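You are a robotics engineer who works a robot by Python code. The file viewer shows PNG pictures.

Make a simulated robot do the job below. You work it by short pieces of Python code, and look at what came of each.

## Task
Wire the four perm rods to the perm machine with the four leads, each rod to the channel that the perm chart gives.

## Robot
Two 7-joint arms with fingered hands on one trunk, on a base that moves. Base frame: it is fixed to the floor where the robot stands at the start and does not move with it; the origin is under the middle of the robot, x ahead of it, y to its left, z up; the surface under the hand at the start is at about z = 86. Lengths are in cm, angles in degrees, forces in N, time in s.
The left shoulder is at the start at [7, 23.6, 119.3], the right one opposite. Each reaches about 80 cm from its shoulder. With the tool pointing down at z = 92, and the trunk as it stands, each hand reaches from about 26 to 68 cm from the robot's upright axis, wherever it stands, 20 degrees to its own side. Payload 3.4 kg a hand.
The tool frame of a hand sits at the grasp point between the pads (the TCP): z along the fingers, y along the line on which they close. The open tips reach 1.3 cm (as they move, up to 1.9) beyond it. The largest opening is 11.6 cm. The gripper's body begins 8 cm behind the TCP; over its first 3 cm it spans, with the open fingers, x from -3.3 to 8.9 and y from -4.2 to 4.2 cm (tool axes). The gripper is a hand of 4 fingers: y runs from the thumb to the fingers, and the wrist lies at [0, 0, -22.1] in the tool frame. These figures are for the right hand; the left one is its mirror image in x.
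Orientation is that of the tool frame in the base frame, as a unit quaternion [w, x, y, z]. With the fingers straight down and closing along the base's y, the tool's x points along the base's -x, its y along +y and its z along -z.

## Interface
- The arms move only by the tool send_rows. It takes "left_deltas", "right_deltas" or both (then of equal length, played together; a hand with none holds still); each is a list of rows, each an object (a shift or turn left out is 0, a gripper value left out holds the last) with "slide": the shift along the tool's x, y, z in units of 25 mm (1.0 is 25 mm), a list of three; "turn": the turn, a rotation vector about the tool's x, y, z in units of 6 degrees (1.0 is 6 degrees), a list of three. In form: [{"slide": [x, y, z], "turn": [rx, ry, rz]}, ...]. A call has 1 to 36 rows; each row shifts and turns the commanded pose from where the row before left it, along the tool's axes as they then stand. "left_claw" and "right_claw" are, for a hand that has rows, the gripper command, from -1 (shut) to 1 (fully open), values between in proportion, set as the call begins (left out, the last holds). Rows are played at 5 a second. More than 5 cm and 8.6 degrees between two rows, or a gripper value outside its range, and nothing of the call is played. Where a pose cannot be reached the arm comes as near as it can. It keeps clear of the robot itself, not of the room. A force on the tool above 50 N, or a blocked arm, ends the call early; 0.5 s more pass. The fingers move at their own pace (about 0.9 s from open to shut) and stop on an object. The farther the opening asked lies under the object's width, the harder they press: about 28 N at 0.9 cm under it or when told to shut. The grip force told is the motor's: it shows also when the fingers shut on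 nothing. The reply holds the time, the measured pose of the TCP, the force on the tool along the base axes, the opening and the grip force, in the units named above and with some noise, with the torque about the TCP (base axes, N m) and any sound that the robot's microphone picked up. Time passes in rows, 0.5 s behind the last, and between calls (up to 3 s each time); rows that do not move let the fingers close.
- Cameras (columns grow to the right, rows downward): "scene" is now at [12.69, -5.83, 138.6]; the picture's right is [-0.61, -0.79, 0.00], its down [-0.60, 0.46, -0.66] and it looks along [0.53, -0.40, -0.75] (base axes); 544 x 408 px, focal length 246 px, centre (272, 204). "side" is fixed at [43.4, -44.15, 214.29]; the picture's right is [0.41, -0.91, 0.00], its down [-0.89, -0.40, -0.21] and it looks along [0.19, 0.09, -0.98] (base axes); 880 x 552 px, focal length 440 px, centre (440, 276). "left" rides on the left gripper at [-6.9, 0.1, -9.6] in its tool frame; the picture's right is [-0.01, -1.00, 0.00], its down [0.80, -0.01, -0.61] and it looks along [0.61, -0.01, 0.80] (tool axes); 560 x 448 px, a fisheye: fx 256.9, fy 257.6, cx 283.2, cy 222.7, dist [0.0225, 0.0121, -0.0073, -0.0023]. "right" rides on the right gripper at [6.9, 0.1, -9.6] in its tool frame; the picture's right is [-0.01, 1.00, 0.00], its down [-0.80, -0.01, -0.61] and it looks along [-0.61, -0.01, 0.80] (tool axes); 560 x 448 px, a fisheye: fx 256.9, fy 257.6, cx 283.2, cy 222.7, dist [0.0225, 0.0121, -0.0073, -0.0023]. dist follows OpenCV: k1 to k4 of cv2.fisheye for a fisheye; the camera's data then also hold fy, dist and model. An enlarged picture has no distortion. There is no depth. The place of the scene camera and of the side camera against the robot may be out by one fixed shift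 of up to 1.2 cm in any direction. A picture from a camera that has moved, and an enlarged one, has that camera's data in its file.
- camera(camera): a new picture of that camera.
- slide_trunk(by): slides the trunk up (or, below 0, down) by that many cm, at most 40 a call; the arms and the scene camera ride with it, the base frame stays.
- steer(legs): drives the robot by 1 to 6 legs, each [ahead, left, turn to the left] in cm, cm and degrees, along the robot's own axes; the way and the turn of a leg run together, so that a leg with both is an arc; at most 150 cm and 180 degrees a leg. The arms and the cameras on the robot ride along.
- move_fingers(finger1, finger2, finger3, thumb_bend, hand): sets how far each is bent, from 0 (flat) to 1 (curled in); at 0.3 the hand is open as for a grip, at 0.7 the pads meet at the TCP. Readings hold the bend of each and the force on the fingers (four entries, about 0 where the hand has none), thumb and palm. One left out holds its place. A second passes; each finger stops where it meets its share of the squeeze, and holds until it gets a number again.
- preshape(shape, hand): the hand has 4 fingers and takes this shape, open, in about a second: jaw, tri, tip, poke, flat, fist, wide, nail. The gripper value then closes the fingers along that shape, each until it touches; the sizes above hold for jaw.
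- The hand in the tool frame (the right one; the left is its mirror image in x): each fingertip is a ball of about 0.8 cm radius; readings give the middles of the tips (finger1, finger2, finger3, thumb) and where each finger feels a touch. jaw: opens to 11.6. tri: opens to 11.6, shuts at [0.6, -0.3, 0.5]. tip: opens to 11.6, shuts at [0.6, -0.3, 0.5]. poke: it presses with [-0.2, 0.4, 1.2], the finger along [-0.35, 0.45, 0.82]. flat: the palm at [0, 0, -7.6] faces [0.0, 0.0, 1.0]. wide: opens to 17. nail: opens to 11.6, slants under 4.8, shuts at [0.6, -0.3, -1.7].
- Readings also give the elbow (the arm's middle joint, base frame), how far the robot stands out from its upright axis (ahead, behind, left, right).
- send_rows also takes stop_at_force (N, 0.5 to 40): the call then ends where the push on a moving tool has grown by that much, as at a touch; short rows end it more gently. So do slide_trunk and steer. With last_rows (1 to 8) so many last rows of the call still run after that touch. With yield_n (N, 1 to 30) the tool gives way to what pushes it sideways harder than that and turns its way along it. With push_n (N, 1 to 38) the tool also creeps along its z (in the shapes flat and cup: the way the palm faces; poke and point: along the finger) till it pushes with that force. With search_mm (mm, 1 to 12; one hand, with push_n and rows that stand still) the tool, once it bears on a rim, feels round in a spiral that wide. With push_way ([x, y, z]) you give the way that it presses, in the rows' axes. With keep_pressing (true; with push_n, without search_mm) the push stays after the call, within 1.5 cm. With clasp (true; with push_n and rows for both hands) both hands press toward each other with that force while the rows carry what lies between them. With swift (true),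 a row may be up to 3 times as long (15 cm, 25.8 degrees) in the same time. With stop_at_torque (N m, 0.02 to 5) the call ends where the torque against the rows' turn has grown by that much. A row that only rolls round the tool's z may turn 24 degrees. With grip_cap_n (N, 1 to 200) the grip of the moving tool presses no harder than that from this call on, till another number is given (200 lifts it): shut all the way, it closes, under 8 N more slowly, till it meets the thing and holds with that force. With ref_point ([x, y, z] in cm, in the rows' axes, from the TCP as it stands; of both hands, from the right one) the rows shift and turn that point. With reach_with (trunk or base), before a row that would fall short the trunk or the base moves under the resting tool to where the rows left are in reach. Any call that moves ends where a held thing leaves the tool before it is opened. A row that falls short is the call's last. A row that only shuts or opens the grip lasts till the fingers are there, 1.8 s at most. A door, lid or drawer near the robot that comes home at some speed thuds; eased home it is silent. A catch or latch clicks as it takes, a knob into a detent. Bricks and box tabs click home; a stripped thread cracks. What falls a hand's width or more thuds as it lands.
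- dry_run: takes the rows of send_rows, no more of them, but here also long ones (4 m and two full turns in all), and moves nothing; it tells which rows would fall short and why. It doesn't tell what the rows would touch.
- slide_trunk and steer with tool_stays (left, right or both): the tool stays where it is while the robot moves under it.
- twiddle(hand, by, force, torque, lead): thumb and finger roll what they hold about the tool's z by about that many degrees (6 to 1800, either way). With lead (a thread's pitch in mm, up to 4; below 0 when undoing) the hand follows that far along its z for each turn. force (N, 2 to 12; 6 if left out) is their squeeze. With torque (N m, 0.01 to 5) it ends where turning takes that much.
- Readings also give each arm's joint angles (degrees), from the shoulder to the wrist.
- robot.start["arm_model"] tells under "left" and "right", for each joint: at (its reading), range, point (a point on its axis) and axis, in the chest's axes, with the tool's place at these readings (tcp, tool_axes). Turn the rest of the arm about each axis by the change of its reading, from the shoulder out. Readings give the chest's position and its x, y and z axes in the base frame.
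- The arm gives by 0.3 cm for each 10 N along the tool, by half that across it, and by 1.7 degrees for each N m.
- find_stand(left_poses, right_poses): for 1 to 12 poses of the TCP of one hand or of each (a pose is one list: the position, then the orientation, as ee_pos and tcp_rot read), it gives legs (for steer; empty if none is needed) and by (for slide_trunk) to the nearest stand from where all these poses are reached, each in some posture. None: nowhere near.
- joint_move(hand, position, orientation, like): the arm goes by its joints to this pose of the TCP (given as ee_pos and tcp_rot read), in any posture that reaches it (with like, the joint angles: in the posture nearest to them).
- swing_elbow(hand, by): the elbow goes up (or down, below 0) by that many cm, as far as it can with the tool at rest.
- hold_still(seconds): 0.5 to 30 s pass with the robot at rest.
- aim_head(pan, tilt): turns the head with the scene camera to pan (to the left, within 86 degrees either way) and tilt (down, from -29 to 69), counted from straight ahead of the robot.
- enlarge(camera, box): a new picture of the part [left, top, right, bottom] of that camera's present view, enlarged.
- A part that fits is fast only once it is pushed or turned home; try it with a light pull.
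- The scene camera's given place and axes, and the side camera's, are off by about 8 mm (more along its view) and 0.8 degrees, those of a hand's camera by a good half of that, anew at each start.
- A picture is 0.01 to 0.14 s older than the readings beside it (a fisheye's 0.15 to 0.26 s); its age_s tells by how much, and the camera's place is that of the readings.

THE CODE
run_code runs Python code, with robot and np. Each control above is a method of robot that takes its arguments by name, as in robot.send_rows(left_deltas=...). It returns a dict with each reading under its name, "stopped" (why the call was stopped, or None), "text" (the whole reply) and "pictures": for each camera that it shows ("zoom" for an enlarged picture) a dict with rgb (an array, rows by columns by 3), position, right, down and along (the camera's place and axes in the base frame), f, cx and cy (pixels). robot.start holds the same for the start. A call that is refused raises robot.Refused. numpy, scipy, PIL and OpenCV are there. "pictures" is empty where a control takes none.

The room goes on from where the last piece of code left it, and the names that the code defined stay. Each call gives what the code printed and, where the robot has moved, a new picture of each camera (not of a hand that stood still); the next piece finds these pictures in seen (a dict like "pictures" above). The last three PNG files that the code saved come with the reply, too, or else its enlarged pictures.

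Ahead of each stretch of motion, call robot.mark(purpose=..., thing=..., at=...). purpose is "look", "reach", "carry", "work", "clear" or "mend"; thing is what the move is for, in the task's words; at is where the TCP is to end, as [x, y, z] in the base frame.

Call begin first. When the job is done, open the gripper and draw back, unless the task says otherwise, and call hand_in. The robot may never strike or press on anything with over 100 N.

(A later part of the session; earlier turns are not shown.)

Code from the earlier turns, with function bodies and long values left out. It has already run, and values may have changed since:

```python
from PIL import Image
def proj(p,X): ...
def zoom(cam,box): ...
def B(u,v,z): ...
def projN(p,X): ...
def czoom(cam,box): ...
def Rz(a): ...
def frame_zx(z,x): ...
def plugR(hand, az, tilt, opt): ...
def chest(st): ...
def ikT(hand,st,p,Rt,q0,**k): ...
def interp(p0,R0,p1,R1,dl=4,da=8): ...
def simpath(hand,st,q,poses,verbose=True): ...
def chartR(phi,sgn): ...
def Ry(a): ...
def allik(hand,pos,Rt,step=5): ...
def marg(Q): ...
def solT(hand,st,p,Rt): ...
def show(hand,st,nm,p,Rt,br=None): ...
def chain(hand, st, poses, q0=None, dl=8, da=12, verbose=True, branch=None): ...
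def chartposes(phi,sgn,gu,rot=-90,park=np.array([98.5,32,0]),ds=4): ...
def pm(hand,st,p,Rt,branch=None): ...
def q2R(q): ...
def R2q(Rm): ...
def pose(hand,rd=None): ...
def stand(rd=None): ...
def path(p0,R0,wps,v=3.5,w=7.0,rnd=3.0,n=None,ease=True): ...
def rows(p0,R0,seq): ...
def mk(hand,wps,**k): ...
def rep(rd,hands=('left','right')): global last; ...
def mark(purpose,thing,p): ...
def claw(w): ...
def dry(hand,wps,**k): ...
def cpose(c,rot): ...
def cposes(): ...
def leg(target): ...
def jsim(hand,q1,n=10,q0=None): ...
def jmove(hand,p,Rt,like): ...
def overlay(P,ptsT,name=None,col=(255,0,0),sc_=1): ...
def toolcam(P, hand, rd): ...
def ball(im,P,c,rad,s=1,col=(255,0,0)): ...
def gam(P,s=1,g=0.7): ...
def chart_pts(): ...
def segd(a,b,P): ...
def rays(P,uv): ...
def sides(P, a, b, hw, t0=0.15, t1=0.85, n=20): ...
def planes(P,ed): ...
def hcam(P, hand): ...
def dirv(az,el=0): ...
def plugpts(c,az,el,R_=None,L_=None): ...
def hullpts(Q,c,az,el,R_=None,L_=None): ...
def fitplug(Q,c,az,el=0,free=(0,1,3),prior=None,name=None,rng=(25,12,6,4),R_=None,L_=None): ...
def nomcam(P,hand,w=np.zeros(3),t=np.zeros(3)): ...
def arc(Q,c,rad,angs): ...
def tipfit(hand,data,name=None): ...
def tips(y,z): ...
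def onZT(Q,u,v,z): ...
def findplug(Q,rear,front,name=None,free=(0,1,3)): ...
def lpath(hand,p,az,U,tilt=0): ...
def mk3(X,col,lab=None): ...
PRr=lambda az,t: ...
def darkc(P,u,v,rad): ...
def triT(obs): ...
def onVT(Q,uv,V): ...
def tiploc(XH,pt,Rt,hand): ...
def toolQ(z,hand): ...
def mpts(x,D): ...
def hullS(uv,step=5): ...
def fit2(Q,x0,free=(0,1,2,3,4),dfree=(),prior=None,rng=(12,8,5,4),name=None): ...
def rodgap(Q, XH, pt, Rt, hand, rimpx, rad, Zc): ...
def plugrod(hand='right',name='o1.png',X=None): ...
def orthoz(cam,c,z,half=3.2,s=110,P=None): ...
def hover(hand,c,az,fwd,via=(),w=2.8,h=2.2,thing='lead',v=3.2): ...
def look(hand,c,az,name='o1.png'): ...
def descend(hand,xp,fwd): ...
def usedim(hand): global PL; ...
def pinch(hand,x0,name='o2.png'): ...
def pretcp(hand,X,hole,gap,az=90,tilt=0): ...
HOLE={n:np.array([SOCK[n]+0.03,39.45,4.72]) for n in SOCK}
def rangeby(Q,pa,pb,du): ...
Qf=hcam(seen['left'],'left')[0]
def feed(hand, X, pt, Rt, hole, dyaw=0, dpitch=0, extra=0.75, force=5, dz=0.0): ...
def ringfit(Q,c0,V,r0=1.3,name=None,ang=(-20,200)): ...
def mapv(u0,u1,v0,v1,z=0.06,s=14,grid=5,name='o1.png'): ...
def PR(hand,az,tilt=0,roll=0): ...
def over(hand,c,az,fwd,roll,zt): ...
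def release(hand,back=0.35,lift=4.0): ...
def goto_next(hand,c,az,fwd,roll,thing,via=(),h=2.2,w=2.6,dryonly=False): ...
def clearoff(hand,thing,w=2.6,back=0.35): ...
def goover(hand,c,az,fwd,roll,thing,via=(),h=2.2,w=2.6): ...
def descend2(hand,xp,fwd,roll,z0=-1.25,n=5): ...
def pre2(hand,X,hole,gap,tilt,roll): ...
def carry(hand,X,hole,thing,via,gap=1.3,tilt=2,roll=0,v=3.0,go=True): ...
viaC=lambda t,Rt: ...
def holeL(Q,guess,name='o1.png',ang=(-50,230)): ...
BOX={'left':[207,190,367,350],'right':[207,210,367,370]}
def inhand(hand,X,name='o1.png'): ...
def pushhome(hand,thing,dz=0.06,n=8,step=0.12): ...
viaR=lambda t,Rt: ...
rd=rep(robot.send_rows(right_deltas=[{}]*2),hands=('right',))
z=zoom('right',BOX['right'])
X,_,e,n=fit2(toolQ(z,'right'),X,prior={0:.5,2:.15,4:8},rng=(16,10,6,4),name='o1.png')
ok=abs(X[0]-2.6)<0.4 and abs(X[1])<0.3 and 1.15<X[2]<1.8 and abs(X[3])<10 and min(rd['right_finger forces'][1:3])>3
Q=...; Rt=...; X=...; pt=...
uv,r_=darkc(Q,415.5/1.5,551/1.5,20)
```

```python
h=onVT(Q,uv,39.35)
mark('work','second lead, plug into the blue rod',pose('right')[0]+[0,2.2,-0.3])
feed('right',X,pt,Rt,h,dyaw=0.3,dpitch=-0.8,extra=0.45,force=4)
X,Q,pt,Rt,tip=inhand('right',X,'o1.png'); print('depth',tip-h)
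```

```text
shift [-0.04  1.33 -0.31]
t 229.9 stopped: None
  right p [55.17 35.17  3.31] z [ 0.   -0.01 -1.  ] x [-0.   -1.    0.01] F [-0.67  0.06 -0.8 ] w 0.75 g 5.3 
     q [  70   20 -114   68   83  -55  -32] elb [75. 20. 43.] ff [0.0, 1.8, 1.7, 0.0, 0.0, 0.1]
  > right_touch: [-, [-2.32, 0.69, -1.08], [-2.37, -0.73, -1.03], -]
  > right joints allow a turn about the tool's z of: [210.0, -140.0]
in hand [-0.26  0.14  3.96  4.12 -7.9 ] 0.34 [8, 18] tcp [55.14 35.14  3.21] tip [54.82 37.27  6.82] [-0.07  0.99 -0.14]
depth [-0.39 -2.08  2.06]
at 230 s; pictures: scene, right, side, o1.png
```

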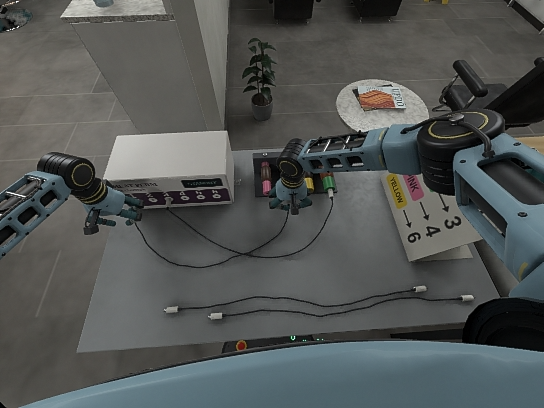

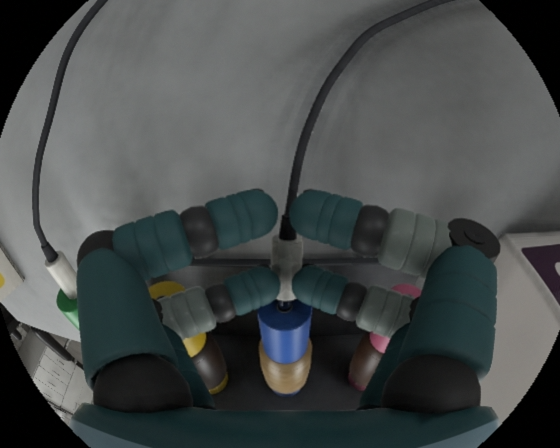

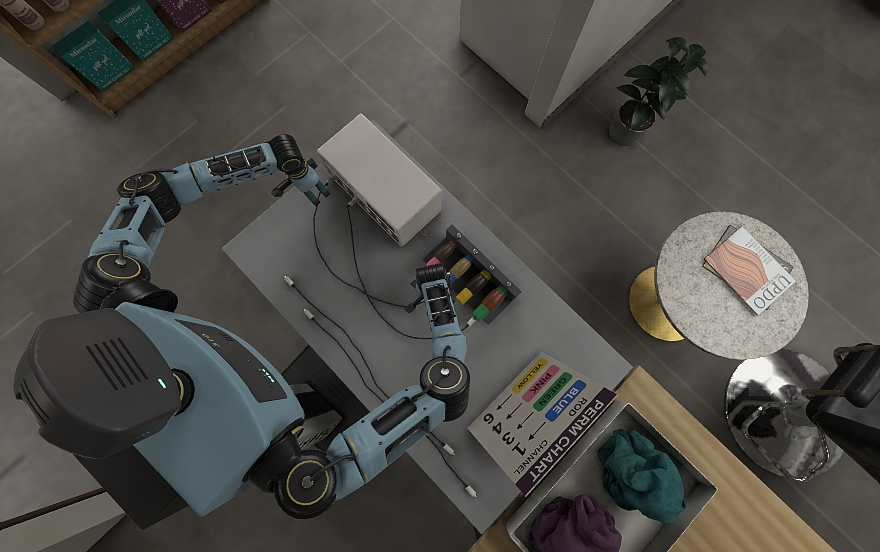

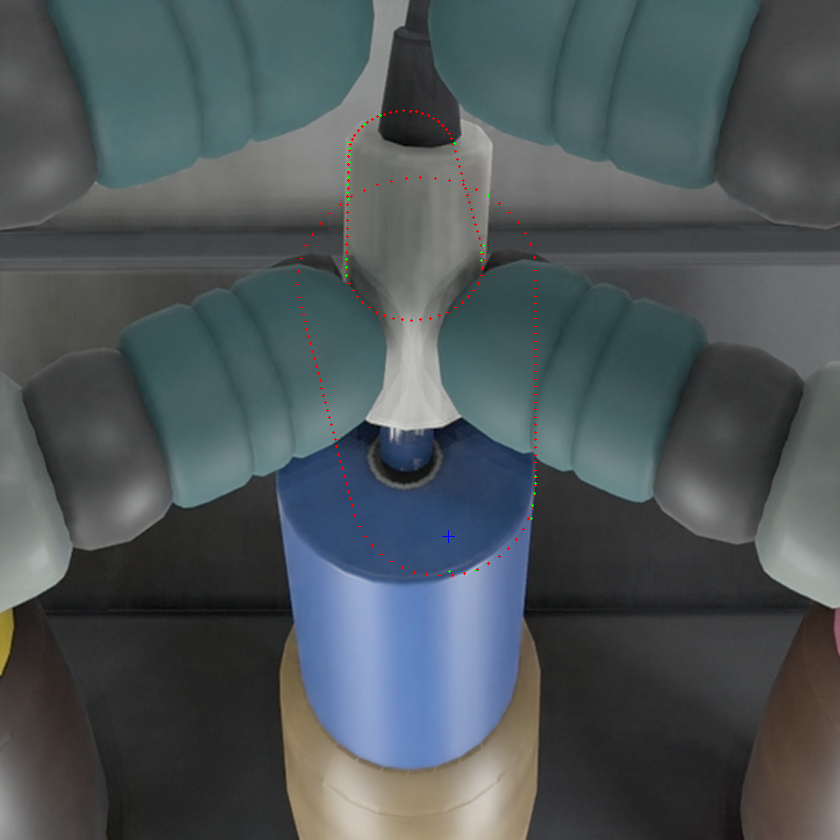

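```python
z=zoom('right',[227,200,347,320]); Q,pt,Rt=hcam(z,'right'); Qt=toolQ(z,'right'); res=[]
for f_,u_,p_ in ((1.9,1.0,20),(1.8,0.8,25),(1.9,1.1,15),(1.7,0.9,20),(2.0,0.7,30)):
    x,_,e,n=fit2(Qt,[f_,0,u_,0,p_],prior={0:.5,2:.5,4:20},rng=(25,12,6,4)); print(x,round(e,2),n,tiploc(x,pt,Rt,'right')[0]); res.append((sum(n)/(0.3+e),x))
X=max(res,key=lambda a:a[0])[1]; X,_,e,n=fit2(Qt,X,rng=(6,4),name='o1.png'); print(X,tiploc(X,pt,Rt,'right'),pt)
u,v=proj(seen['scene'],B(55.2,37.5,4.5)); zz=zoom('scene',[u-28,v-21,u+28,v+21]); Image.fromarray(gam(zz,1.5)).save('o2.png')
P=robot.camera(camera='left')['pictures']['left']; Ql,_,_=hcam(P,'left'); print(projN(Ql,np.array([55.2,37.5,4.5])))
Image.fromarray(gam(P,1.5)).save('o3.png')
```

```text
[ 1.96  0.07  0.68 -2.87 20.13] 0.27 [63, 49] [55.19 39.34  4.68]
[ 1.96  0.07  0.68 -2.87 20.14] 0.29 [63, 49] [55.19 39.34  4.68]
[ 2.04  0.07  0.68 -2.04 13.09] 0.41 [51, 20] [55.16 39.51  4.39]
[ 1.96  0.07  0.69 -2.87 20.17] 0.27 [63, 49] [55.19 39.34  4.68]
[ 1.96  0.07  0.68 -2.87 20.17] 0.28 [63, 49] [55.19 39.34  4.67]
[ 1.96  0.07  0.68 -2.86 20.14] (array([55.19, 39.34,  4.67]), array([0.05, 0.94, 0.34])) [55.14 35.12  3.2 ]
[-29.44 237.35]
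at 230 s; pictures: o1.png, o2.png, o3.png
```

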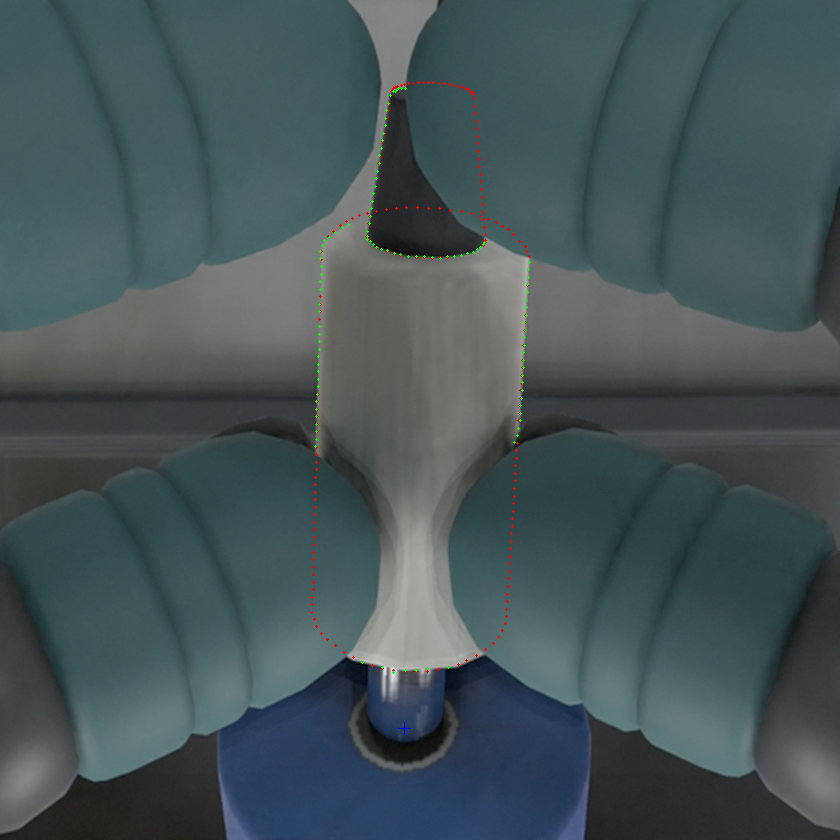

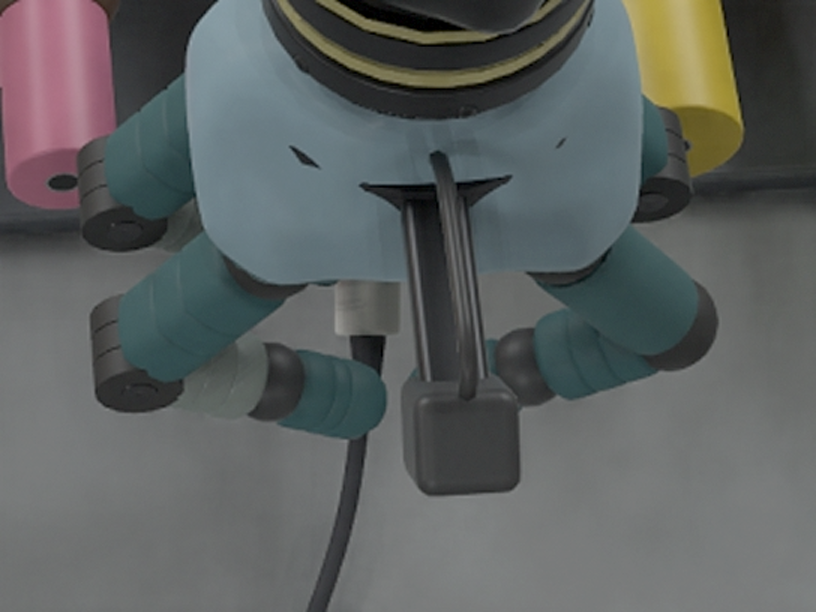

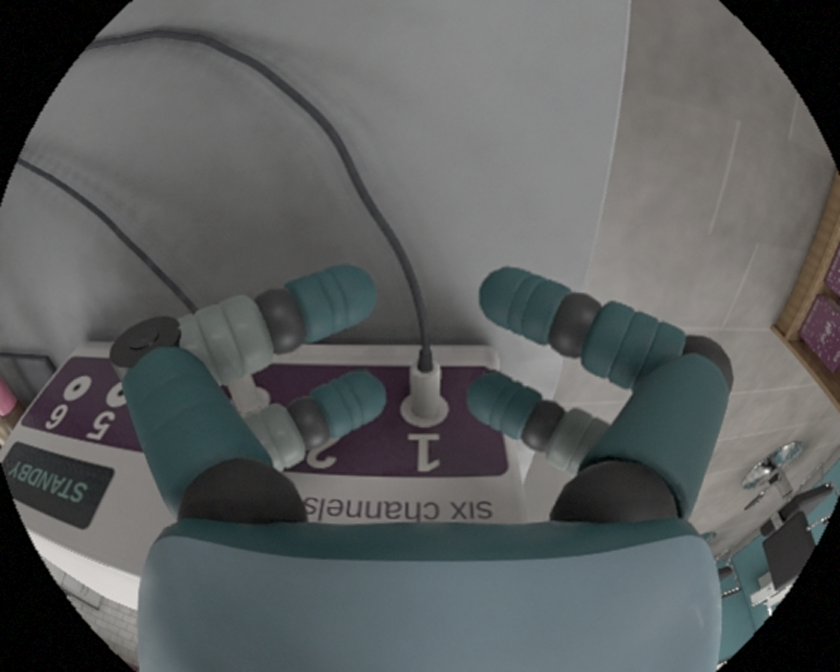

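```python
p,Rm=pose('right'); Rn=PR('right',90,0,0); t=np.array([p[0],32.7,-0.6])
mark('mend','second lead, rod plug',t+[0,0,-0.9])
rd=rep(robot.send_rows(right_deltas=mk('right',[(p+[0,-1.4,-0.9],Rm),(t+[0,0,1.2],Rn),(t,Rn)],v=1.0,rnd=0.6)),hands=('right',))
z=zoom('right',[207,180,367,340]); x,_,e,n=fit2(toolQ(z,'right'),[1.96,0.07,0.68,-2,3],prior={0:.5,2:.2,4:20},rng=(25,12,6,4),name='o1.png'); print(x,e,n)
```

```text
t 232.2 stopped: None
  right p [55.2  32.77 -0.47] z [-0. -0. -1.] x [ 0.01 -1.    0.  ] F [0.67 0.48 1.  ] w 0.55 g 0.2 
     q [  66   19 -116   67   79  -51  -29] elb [74. 19. 41.] ff [0.0, 0.1, 0.8, 0.0, 0.0, 0.1]
  > right_touch: [-, -, [-2.33, -0.73, -0.78], -]
  > right joints allow a turn about the tool's z of: [200.0, -140.0]
[ 1.58  1.74  0.7  83.57 29.1 ] 0.8988865828204914 [5, 0]
at 232 s; pictures: scene, right, side, o1.png
```

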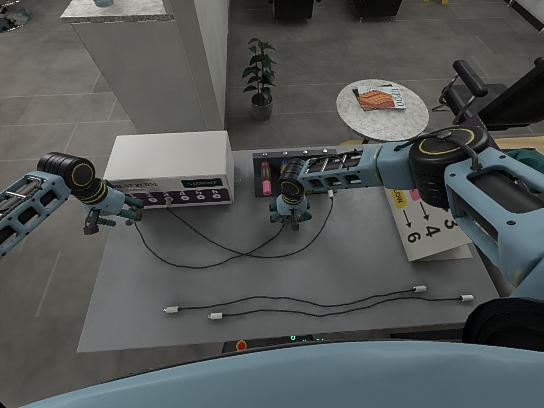

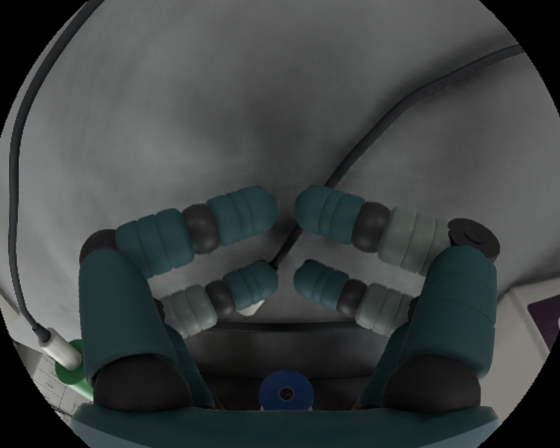

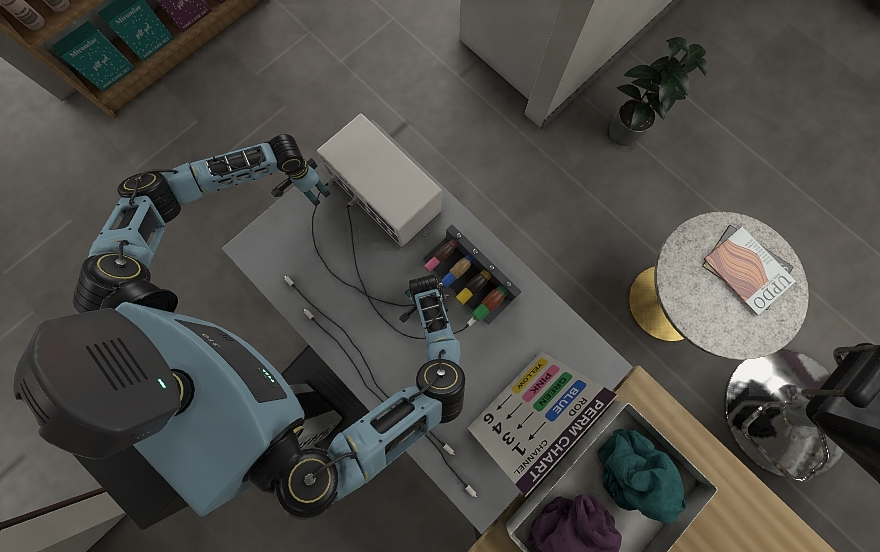

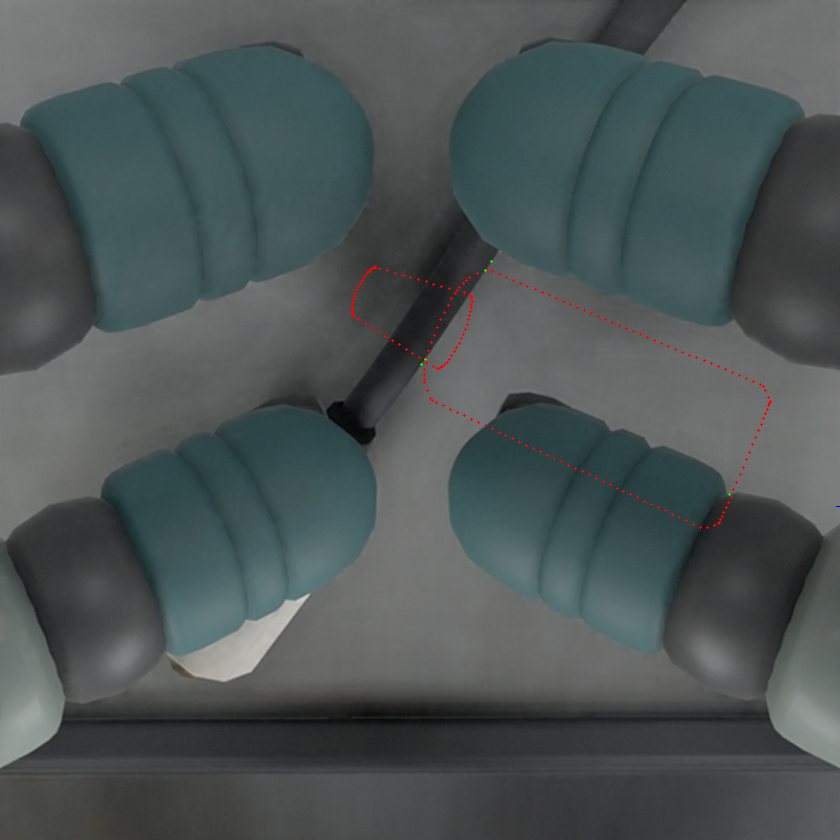

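```python
Q,pt,Rt=hcam(z,'right'); print(pt)
for q in ((352,420),(470,250),(650,10),(210,665)):
    print(q,onZT(Q,np.array(q)/1.5,0.06),onZT(Q,np.array(q)/1.5,0.6))
print('rack edge',onZT(Q,np.array((400,717))/1.5,-0.64),onZT(Q,np.array((400,760))/1.5,0.0))
res=[]
for c in ((57.2,36.2,52),(57.0,36.0,52),(57.3,36.4,56),(56.9,36.2,56)):
    try:
        x,_,e,n=fit2(Q,[c[0],c[1],0.06,c[2],0],free=(0,1,3),rng=(20,10,6,4),name='o1.png'); print(x,e,n)
    except Exception as ex: print(ex)
mapv(42,72,18,48,s=28,grid=2,name='o2.png')
P=robot.camera(camera='right')['pictures']['right']; Qf,_,_=hcam(P,'right')
for q in ((335,180),(370,135),(405,100),(460,70),(520,47)): print(q,onZT(Qf,np.array(q),-0.44))
```

```text
[55.15 32.71 -0.71]
Traceback (most recent call last):
  File "code119", line 3, in <module>
    print(q,onZT(Q,np.array(q)/1.5,0.06),onZT(Q,np.array(q)/1.5,0.6))
            ~~~~^^^^^^^^^^^^^^^^^^^^^^^^
TypeError: onZT() missing 1 required positional argument: 'z'
at 232 s; pictures: none, as the robot has not moved
```

```python
oz=lambda Q,q,z: onZT(Q,q[0],q[1],z)
for q in ((352,420),(470,250),(650,10),(210,665)):
    print(q,oz(Q,np.array(q)/1.5,0.06),oz(Q,np.array(q)/1.5,0.6))
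print('rack edge',oz(Q,np.array((400,717))/1.5,-0.64),oz(Q,np.array((400,760))/1.5,0.0))
for c in ((57.2,36.2,52),(57.0,36.0,52),(57.3,36.4,56),(56.9,36.2,56)):
    try:
        x,_,e,n=fit2(Q,[c[0],c[1],0.06,c[2],0],free=(0,1,3),rng=(20,10,6,4),name='o1.png'); print(x,e,n)
    except Exception as ex: print(ex)
mapv(42,72,18,48,s=28,grid=2,name='o2.png')
P=robot.camera(camera='right')['pictures']['right']; Qf,_,_=hcam(P,'right')
for q in ((335,180),(370,135),(405,100),(460,70),(520,47)): print(q,oz(Qf,np.array(q),-0.44))
```

```text
(352, 420) [55.68 34.56  0.06] [55.65 33.99  0.6 ]
(470, 250) [54.62 32.48  0.06] [54.66 32.04  0.6 ]
(650, 10) [53.35 30.2   0.06] [53.48 29.91  0.6 ]
(210, 665) [57.45 38.66  0.06] [57.3  37.82  0.6 ]
rack edge [55.24 40.98 -0.64] [55.24 40.9   0.  ]
[57.26 36.56  0.06 51.07  0.  ] 0.8423329363354342 [2, 16]
[56.7  36.56  0.06 61.04  0.  ] 0.5469790743327748 [25, 10]
[57.5  36.5   0.06 58.57  0.  ] 0.3373633016241372 [2, 9]
[56.69 36.56  0.06 60.69  0.  ] 0.6548231990853461 [25, 11]
(335, 180) [53.24 30.47 -0.44]
(370, 135) [52.12 28.61 -0.44]
(405, 100) [50.99 27.2  -0.44]
(460, 70) [48.91 25.72 -0.44]
(520, 47) [45.93 23.93 -0.44]
at 232 s; pictures: o1.png, o2.png
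```

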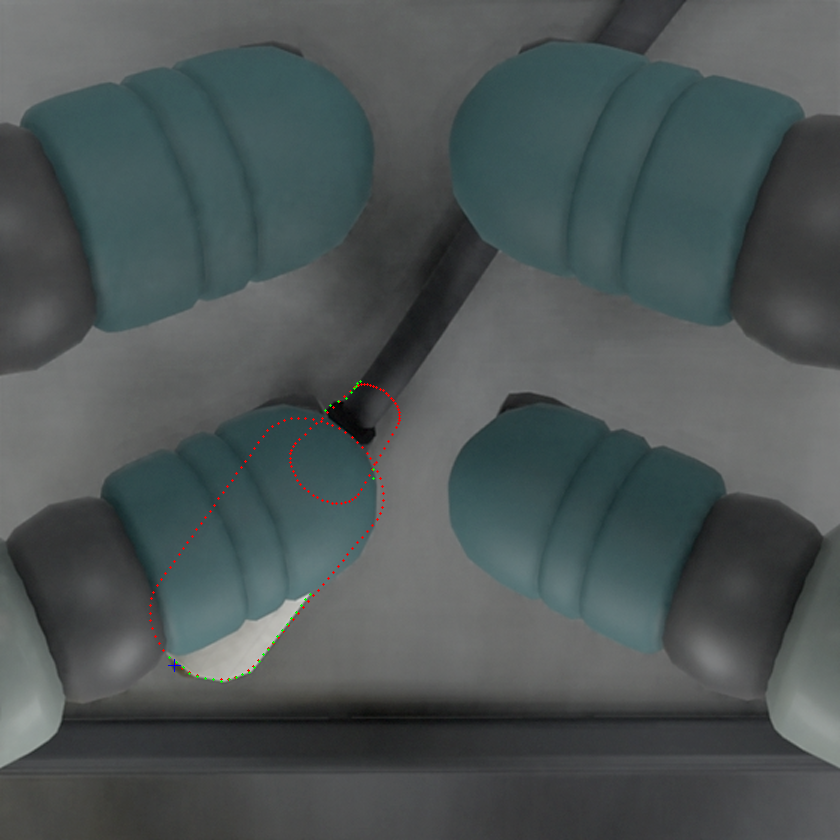

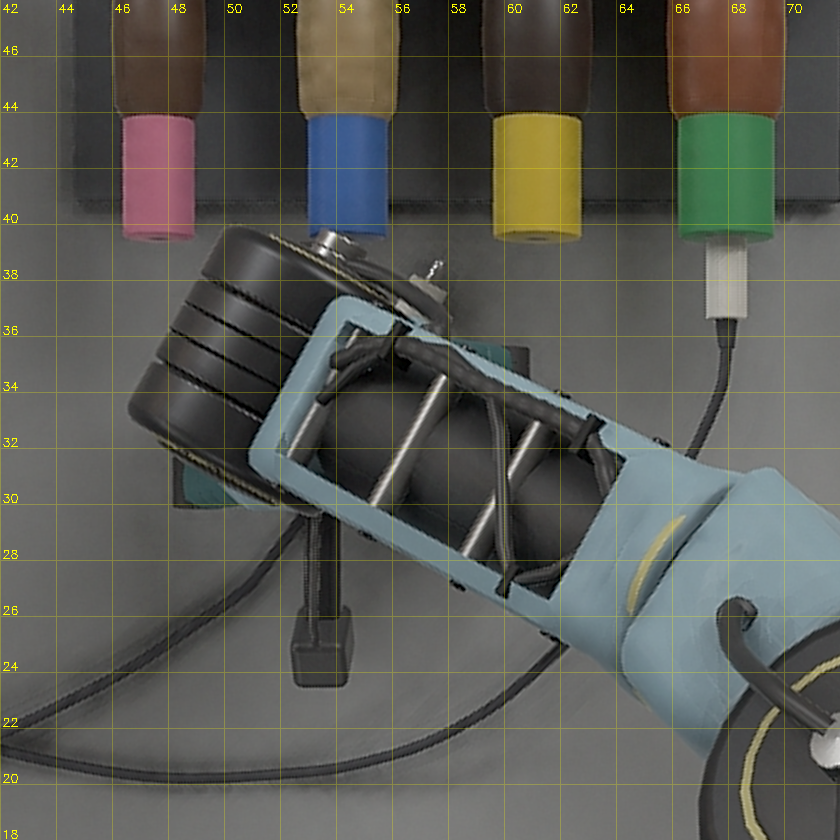

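```python
pl,Rl=pose('left'); print(pl,Rl)
Pl=robot.camera(camera='left')['pictures']['left']; Ql,ptl,Rtl=hcam(Pl,'left'); Image.fromarray(gam(Pl,2,0.55)).save('o1.png')
u,v=proj(seen['scene'],B(*(pl+[0,0,3.5]))); zs=czoom('scene',[u-40,v-30,u+40,v+30]); Image.fromarray(gam(zs,2,0.6)).save('o2.png')
u,v=proj(seen['side'],B(*(pl+[0,0,3.5]))); zd=czoom('side',[u-48,v-30,u+48,v+30]); Image.fromarray(gam(zd,1,0.6)).save('o3.png')
print(zs['rgb'].shape,zd['rgb'].shape)
```

```text
[ 9.16 31.23  8.  ] [[ 0.01  1.    0.  ]
 [ 1.   -0.01  0.01]
 [ 0.01  0.   -1.  ]]
(408, 544, 3) (552, 880, 3)
at 232 s; pictures: o1.png, o2.png, o3.png
```

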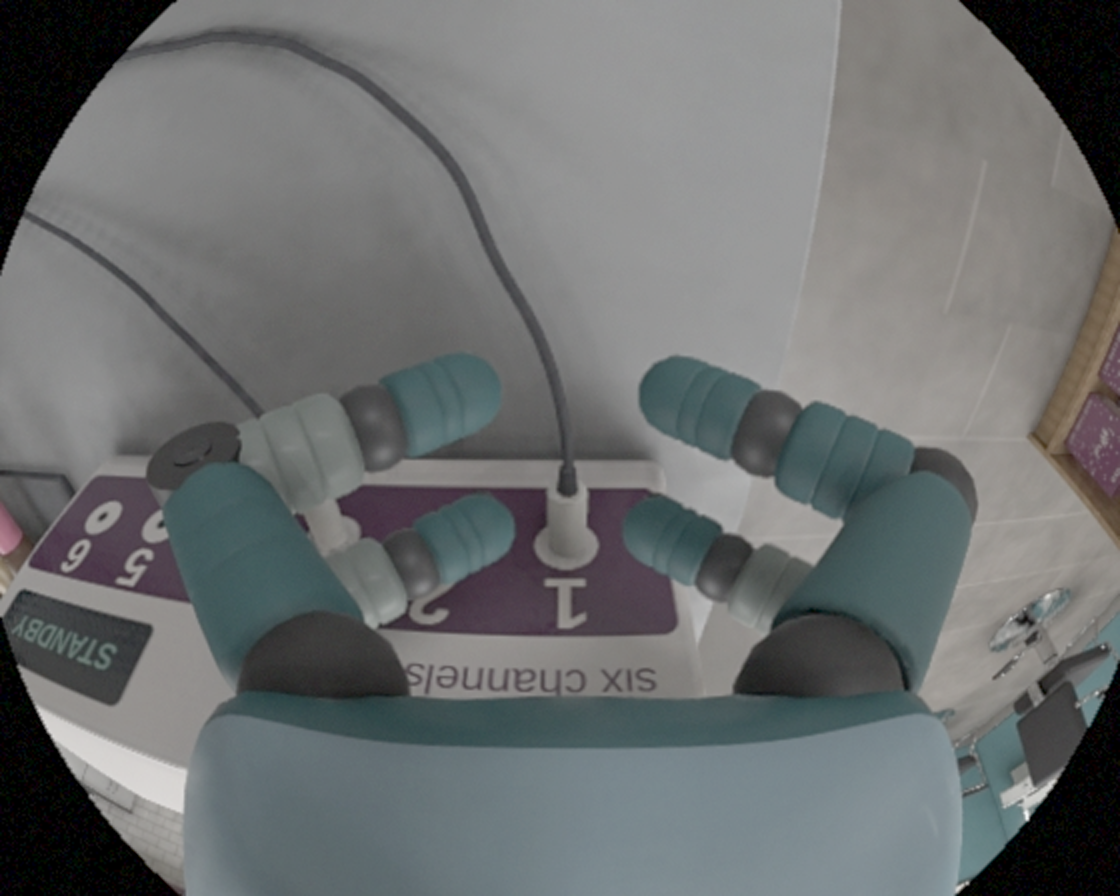

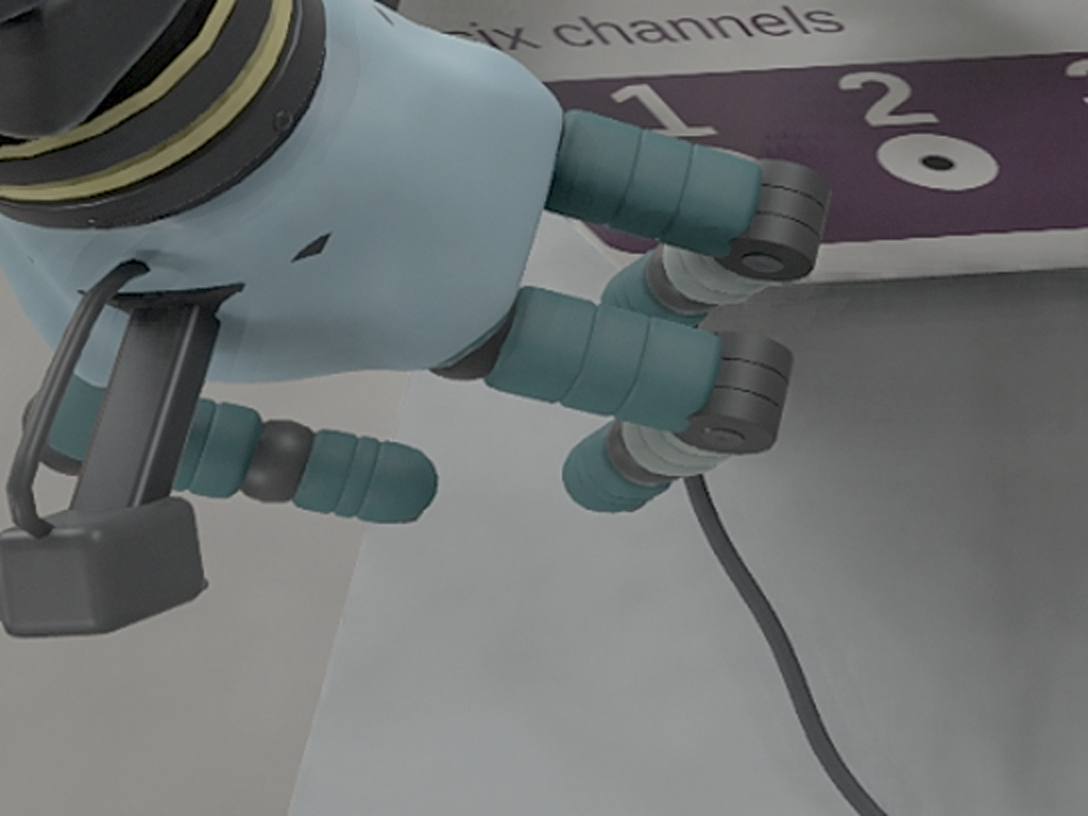

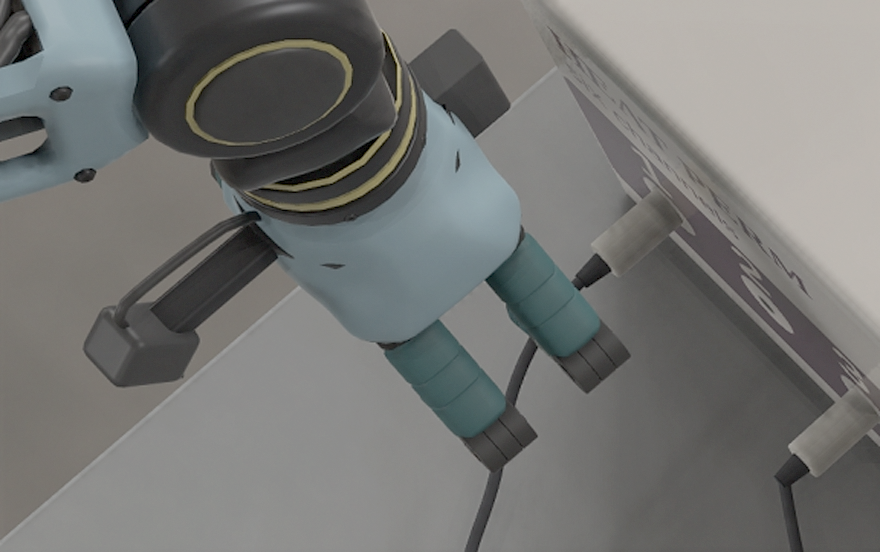

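```python
Qt=toolQ(Pl,'left')
def onF(Q,uv,f):
    d=rays(Q,uv)[0]; return Q['position']+d*(f-Q['position'][0])/d[0]
for nm,uv,f in (('tip',(460,393),-1.9),('dip',(378,428),-1.9),('pip cap',(195,452),-2.85),('pip out',(147,470),-2.85),('base',(322,690),-1.9),('thumb tip',(682,398),-1.9),('t dip',(768,433),-1.9),('t pip',(935,493),-1.9),('front tip',(485,526),1.9),('front dip',(410,563),1.9)):
    print(nm,onF(Qt,np.array(uv)/2,f))
Pr=robot.camera(camera='right')['pictures']['right']; Image.fromarray(gam(Pr,2,0.55)).save('o1.png')
Qr=toolQ(Pr,'right')
for nm,uv,f in (('tip',(316,207),-1.9),('dip',(371,227),-1.9),('pip cap',(476,237),-2.85),('pip out',(501,247),-2.85)):
    print('closed',nm,onF(Qr,np.array(uv),f))
```

```text
tip [-1.9  -2.13  1.74]
dip [-1.9  -3.45  2.91]
pip cap [-2.85 -5.84  4.88]
pip out [-2.85 -6.57  5.35]
base [-1.9  -2.79  7.85]
thumb tip [-1.9   2.15  1.79]
t dip [-1.9   3.58  2.89]
t pip [-1.9   6.43  4.57]
front tip [ 1.9  -1.97  1.61]
front dip [ 1.9  -3.57  2.85]
closed tip [-1.9   1.07  1.61]
closed dip [-1.9   2.72  2.74]
closed pip cap [-2.85  5.33  4.45]
closed pip out [-2.85  6.03  4.92]
at 232 s; pictures: o1.png
```

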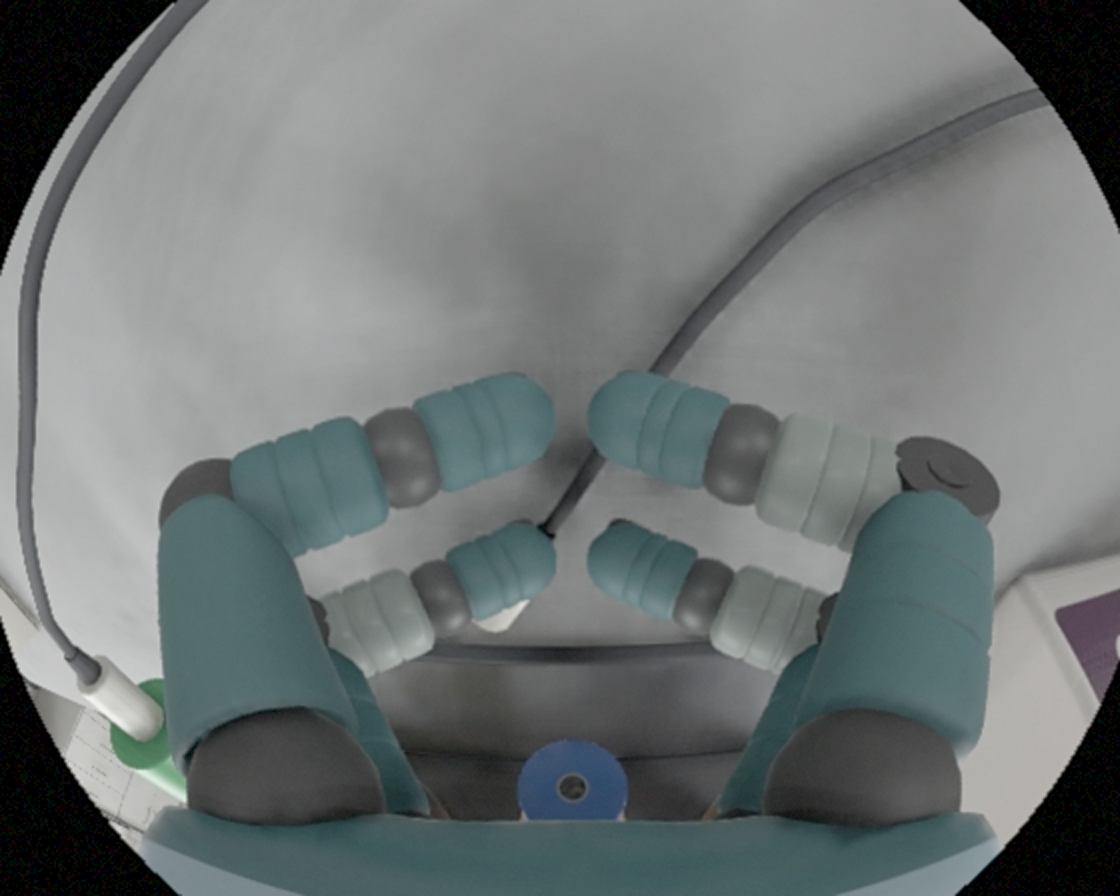

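```python
p,Rm=pose('right'); c=np.array([56.8,36.75]); t,Rn=over('right',c,66,3.3,0,1.6)
mark('mend','second lead, rod plug',over('right',c,66,2.3,0,-1.5)[0])
rep(robot.send_rows(right_deltas=rows(p,Rm,[(p+[0,0,0.5],Rm),(p+[0,0,1.3],Rm)])),hands=())
rep(robot.send_rows(right_deltas=mk('right',[(t,Rn)],v=1.2,w=6)+[{},{}],right_claw=claw(2.4)),hands=('right',))
usedim('right'); xp=look('right',c,63)
z=zoom('right',[225,190,345,310]); Q,pt,Rt=hcam(z,'right')
x,_,e,n=fit2(Q,xp,free=(0,1,2,3),rng=(16,8,5),name='o2.png'); print(x,e,n,pt)
```

```text
t 233.2 stopped: None
  > right joints allow a turn about the tool's z of: [200.0, -140.0]
t 234.8 stopped: None
  right p [55.55 33.68  1.7 ] z [-0.   -0.01 -1.  ] x [-0.41 -0.91  0.01] F [0.52 0.31 0.8 ] w 2.39 g 0.1 
     q [  68   21 -114   70   80  -54   -5] elb [75. 19. 42.] ff [0.0, 0.0, 0.0, 0.0, 0.1, 0.1]
  > left_mean force: [-0.09, -0.31, 0.25]
  > right_mean force: [-0.07, 0.19, -0.19]
  > right joints allow a turn about the tool's z of: [180.0, -160.0]
plug [56.94 36.95  0.06 60.8   0.  ] 0.51 [76, 46] tcp(pic) [55.52 33.59  1.47]
[57.   37.1  -0.12 60.86  0.  ] 0.4845317531555303 [97, 49] [55.52 33.59  1.47]
at 235 s; pictures: scene, right, side, o1.png, o2.png
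```

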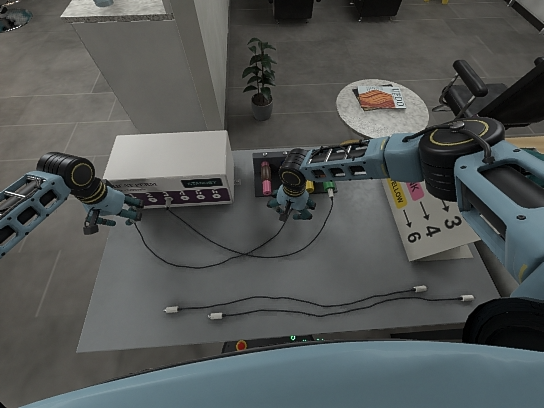

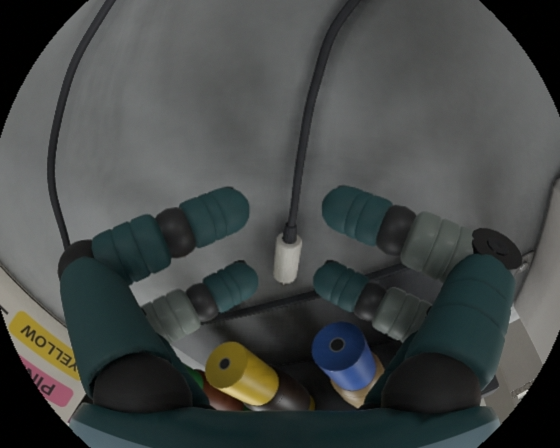

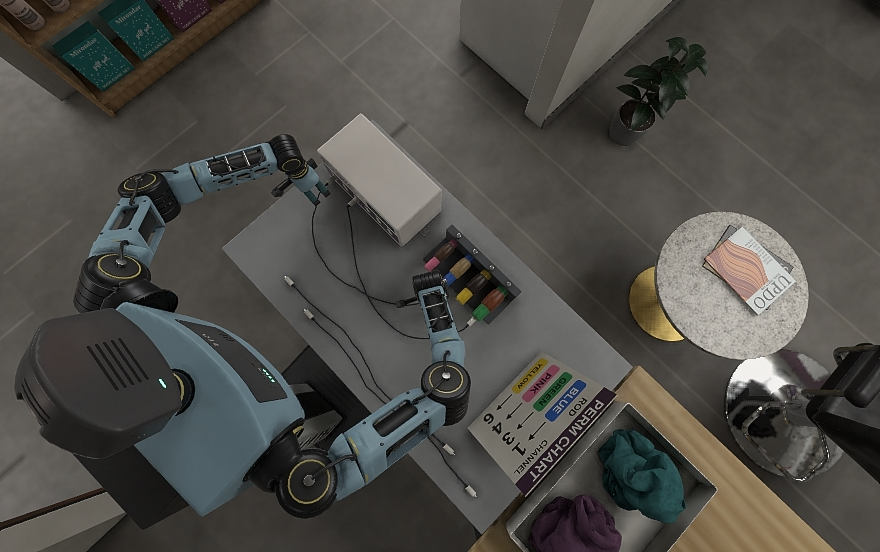

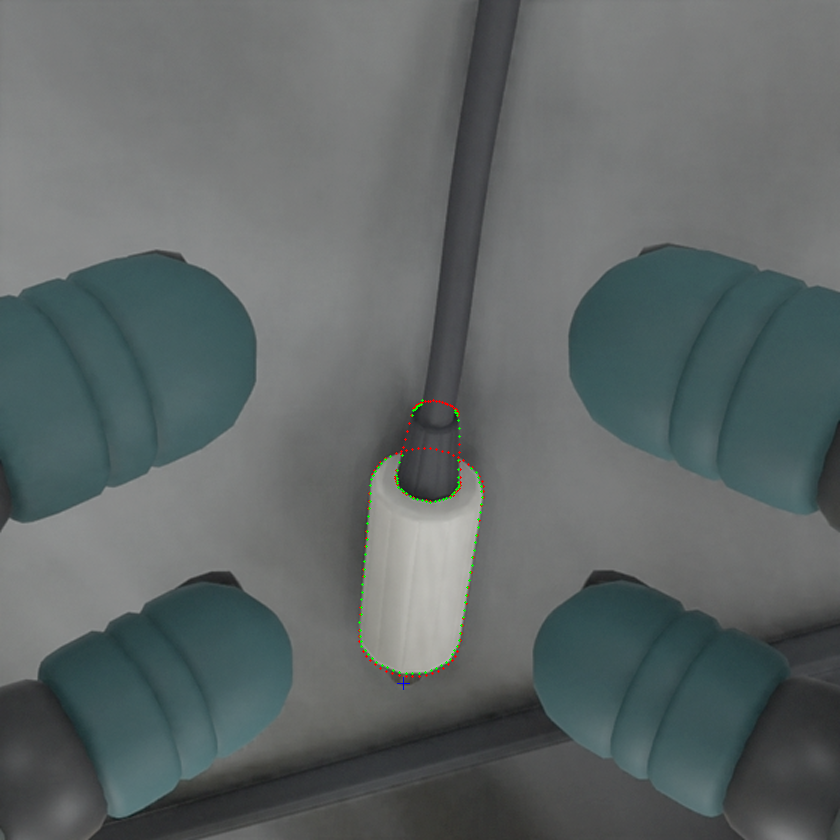

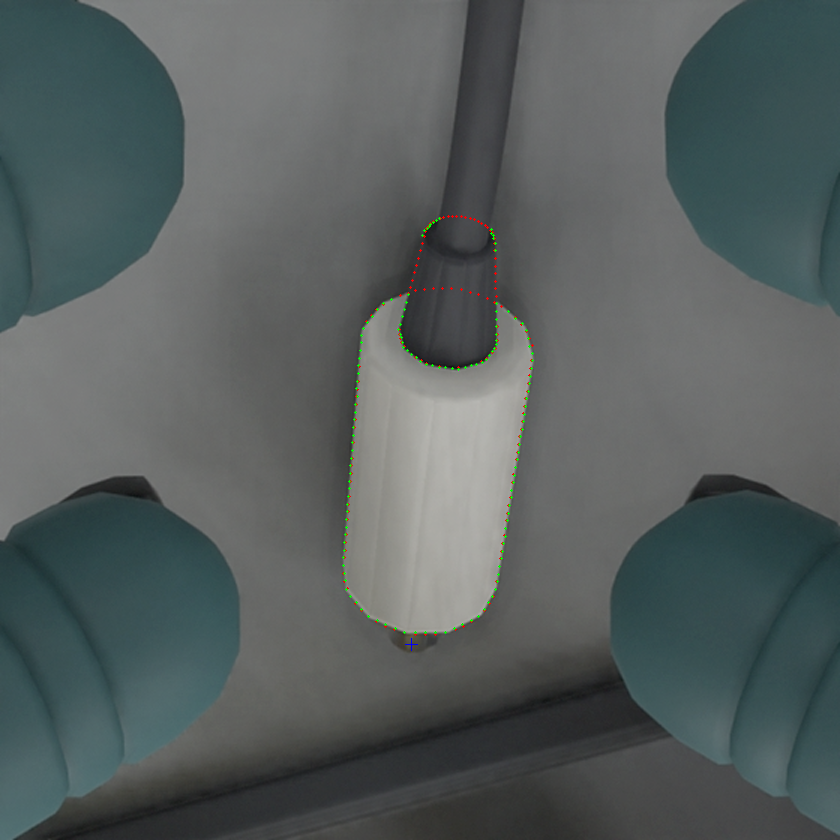

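```python
def fingerpts(t,Rn,hand,w):
    sg=-1 if hand=='right' else 1; M=np.array([[sg,0,0],[0,-sg,0],[0,0,-1.]]); a=(w-0.55)/2.05
    J=np.array([[1.07,1.65],[2.72,2.74],[5.45,4.35],[2.8,7.9]])*(1-a)+np.array([[2.1,1.74],[3.55,2.9],[6.15,4.7],[2.8,7.9]])*a
    out=[]
    for f in (1.9,-1.9):
        for s in (1,-1):
            for i,r in enumerate((0.85,0.95,1.1)):
                for k in np.linspace(0,1,9):
                    q=J[i]*(1-k)+J[i+1]*k; out.append(np.r_[t+Rn@M@np.array([f,s*q[0],q[1]]),r])
            for df in (-0.9,0.9):
                for th in np.linspace(0,6.28,12): out.append(np.r_[t+Rn@M@np.array([f+df,s*(J[2][0]+0.9*np.cos(th)),J[2][1]+0.9*np.sin(th)]),0.05])
    for f in (3.3,-3.3):
        for y in np.linspace(-4.2,4.2,9): out.append(np.r_[t+Rn@M@np.array([f*0.85,y*0.88,8.6]),0.5])
    return np.array(out)
def rodclear(F):
    o={}
    for nm,r in (('pink',1.2),('blue',1.35),('yellow',1.5),('green',1.65)):
        dr=np.hypot(F[:,0]-HOLE[nm][0],F[:,2]-4.76)-r; dv=39.35-F[:,1]
        d=np.where((dr<0)&(dv<0),np.maximum(dr,dv),np.hypot(np.maximum(dr,0),np.maximum(dv,0))); o[nm]=round(float((d-F[:,3]).min()),2)
    return o
c=np.array([57.0,37.1])
for az in (61,63,66):
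    for fwd,zt in ((3.6,1.5),(3.0,0.8),(2.4,0.4),(2.3,-0.5),(2.3,-1.5),(2.5,-1.5)):
        t,Rn=over('right',c,az,fwd,0,zt); print(az,fwd,zt,rodclear(fingerpts(t,Rn,'right',2.4)))
```

```text
61 3.6 1.5 {'pink': 0.5, 'blue': 1.18, 'yellow': 4.49, 'green': 7.36}
61 3.0 0.8 {'pink': 0.29, 'blue': 0.66, 'yellow': 4.02, 'green': 6.7}
61 2.4 0.4 {'pink': 0.33, 'blue': 0.2, 'yellow': 3.51, 'green': 6.09}
61 2.3 -0.5 {'pink': 0.44, 'blue': 0.11, 'yellow': 3.33, 'green': 6.0}
61 2.3 -1.5 {'pink': 0.79, 'blue': -0.22, 'yellow': 2.96, 'green': 6.11}
61 2.5 -1.5 {'pink': 0.74, 'blue': -0.03, 'yellow': 3.15, 'green': 6.31}
63 3.6 1.5 {'pink': 0.58, 'blue': 1.32, 'yellow': 4.41, 'green': 7.14}
63 3.0 0.8 {'pink': 0.29, 'blue': 0.79, 'yellow': 3.93, 'green': 6.48}
63 2.4 0.4 {'pink': 0.39, 'blue': 0.32, 'yellow': 3.4, 'green': 5.88}
63 2.3 -0.5 {'pink': 0.43, 'blue': 0.22, 'yellow': 3.23, 'green': 5.79}
63 2.3 -1.5 {'pink': 0.78, 'blue': -0.09, 'yellow': 2.91, 'green': 5.88}
63 2.5 -1.5 {'pink': 0.77, 'blue': 0.11, 'yellow': 3.09, 'green': 6.08}
66 3.6 1.5 {'pink': 0.75, 'blue': 1.52, 'yellow': 4.29, 'green': 6.79}
66 3.0 0.8 {'pink': 0.35, 'blue': 0.99, 'yellow': 3.77, 'green': 6.16}
66 2.4 0.4 {'pink': 0.3, 'blue': 0.51, 'yellow': 3.24, 'green': 5.55}
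66 2.3 -0.5 {'pink': 0.38, 'blue': 0.39, 'yellow': 3.08, 'green': 5.46}
66 2.3 -1.5 {'pink': 0.76, 'blue': 0.11, 'yellow': 2.8, 'green': 5.54}
66 2.5 -1.5 {'pink': 0.71, 'blue': 0.31, 'yellow': 2.98, 'green': 5.73}
at 235 s; pictures: none, as the robot has not moved
```

```python
p,Rm=pose('right'); off=np.r_[(p-pt)[:2]*0.5,0]
wp=[(over('right',c,65,f,0,zt)[0]+off,PR('right',65)) for f,zt in ((2.9,0.7),(2.42,-0.3),(2.42,-1.25))]
rd=rep(robot.send_rows(right_deltas=mk('right',wp,v=0.6,rnd=0.3),stop_at_force=4),hands=())
if rd['stopped'] is None:
    rd=rep(robot.send_rows(right_deltas=[{}]*5,push_n=3),hands=('right',))
z=zoom('right',[207,180,367,340]); x,D,e,n=fit2(toolQ(z,'right'),[2.45,0,1.5,-4,0],free=(0,1,3),dfree=('R','L','r0','r1','l'),rng=(20,12,6,4),name='o2.png'); print('at table',x,{k:round(float(v),2) for k,v in D.items()},round(e,2),n)
```

```text
t 237.0 stopped: None
  > right joints allow a turn about the tool's z of: [180.0, -160.0]
t 238.4 stopped: None
  right p [55.76 35.04 -1.52] z [ 0.  0. -1.] x [-0.42 -0.91 -0.  ] F [-1.06 -0.3   3.2 ] w 2.45 g 0.1 
     q [  63   17 -113   58   81  -51  -12] elb [73. 19. 40.] ff [1.4, 0.3, 0.9, 0.1, 1.2, 0.0]
  > left_mean force: [-0.02, 0.01, 0.28]
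  > right_mean force: [0.15, -0.02, 1.74]
  > right_touch: [[1.98, 1.83, -0.77], [-1.59, 1.84, -0.78], [-1.69, -1.79, -0.83], [1.84, -1.84, -0.77]]
  > right joints allow a turn about the tool's z of: [190.0, -160.0]
at table [1047.68  -66.27    1.5    -3.63    0.  ] {'R': 0.7, 'L': 2097.72, 'r0': 0.41, 'r1': 1.03, 'l': 17.82, 'bv': 0.1} 1.87 [0, 22]
at 238 s; pictures: scene, right, side, o2.png
```

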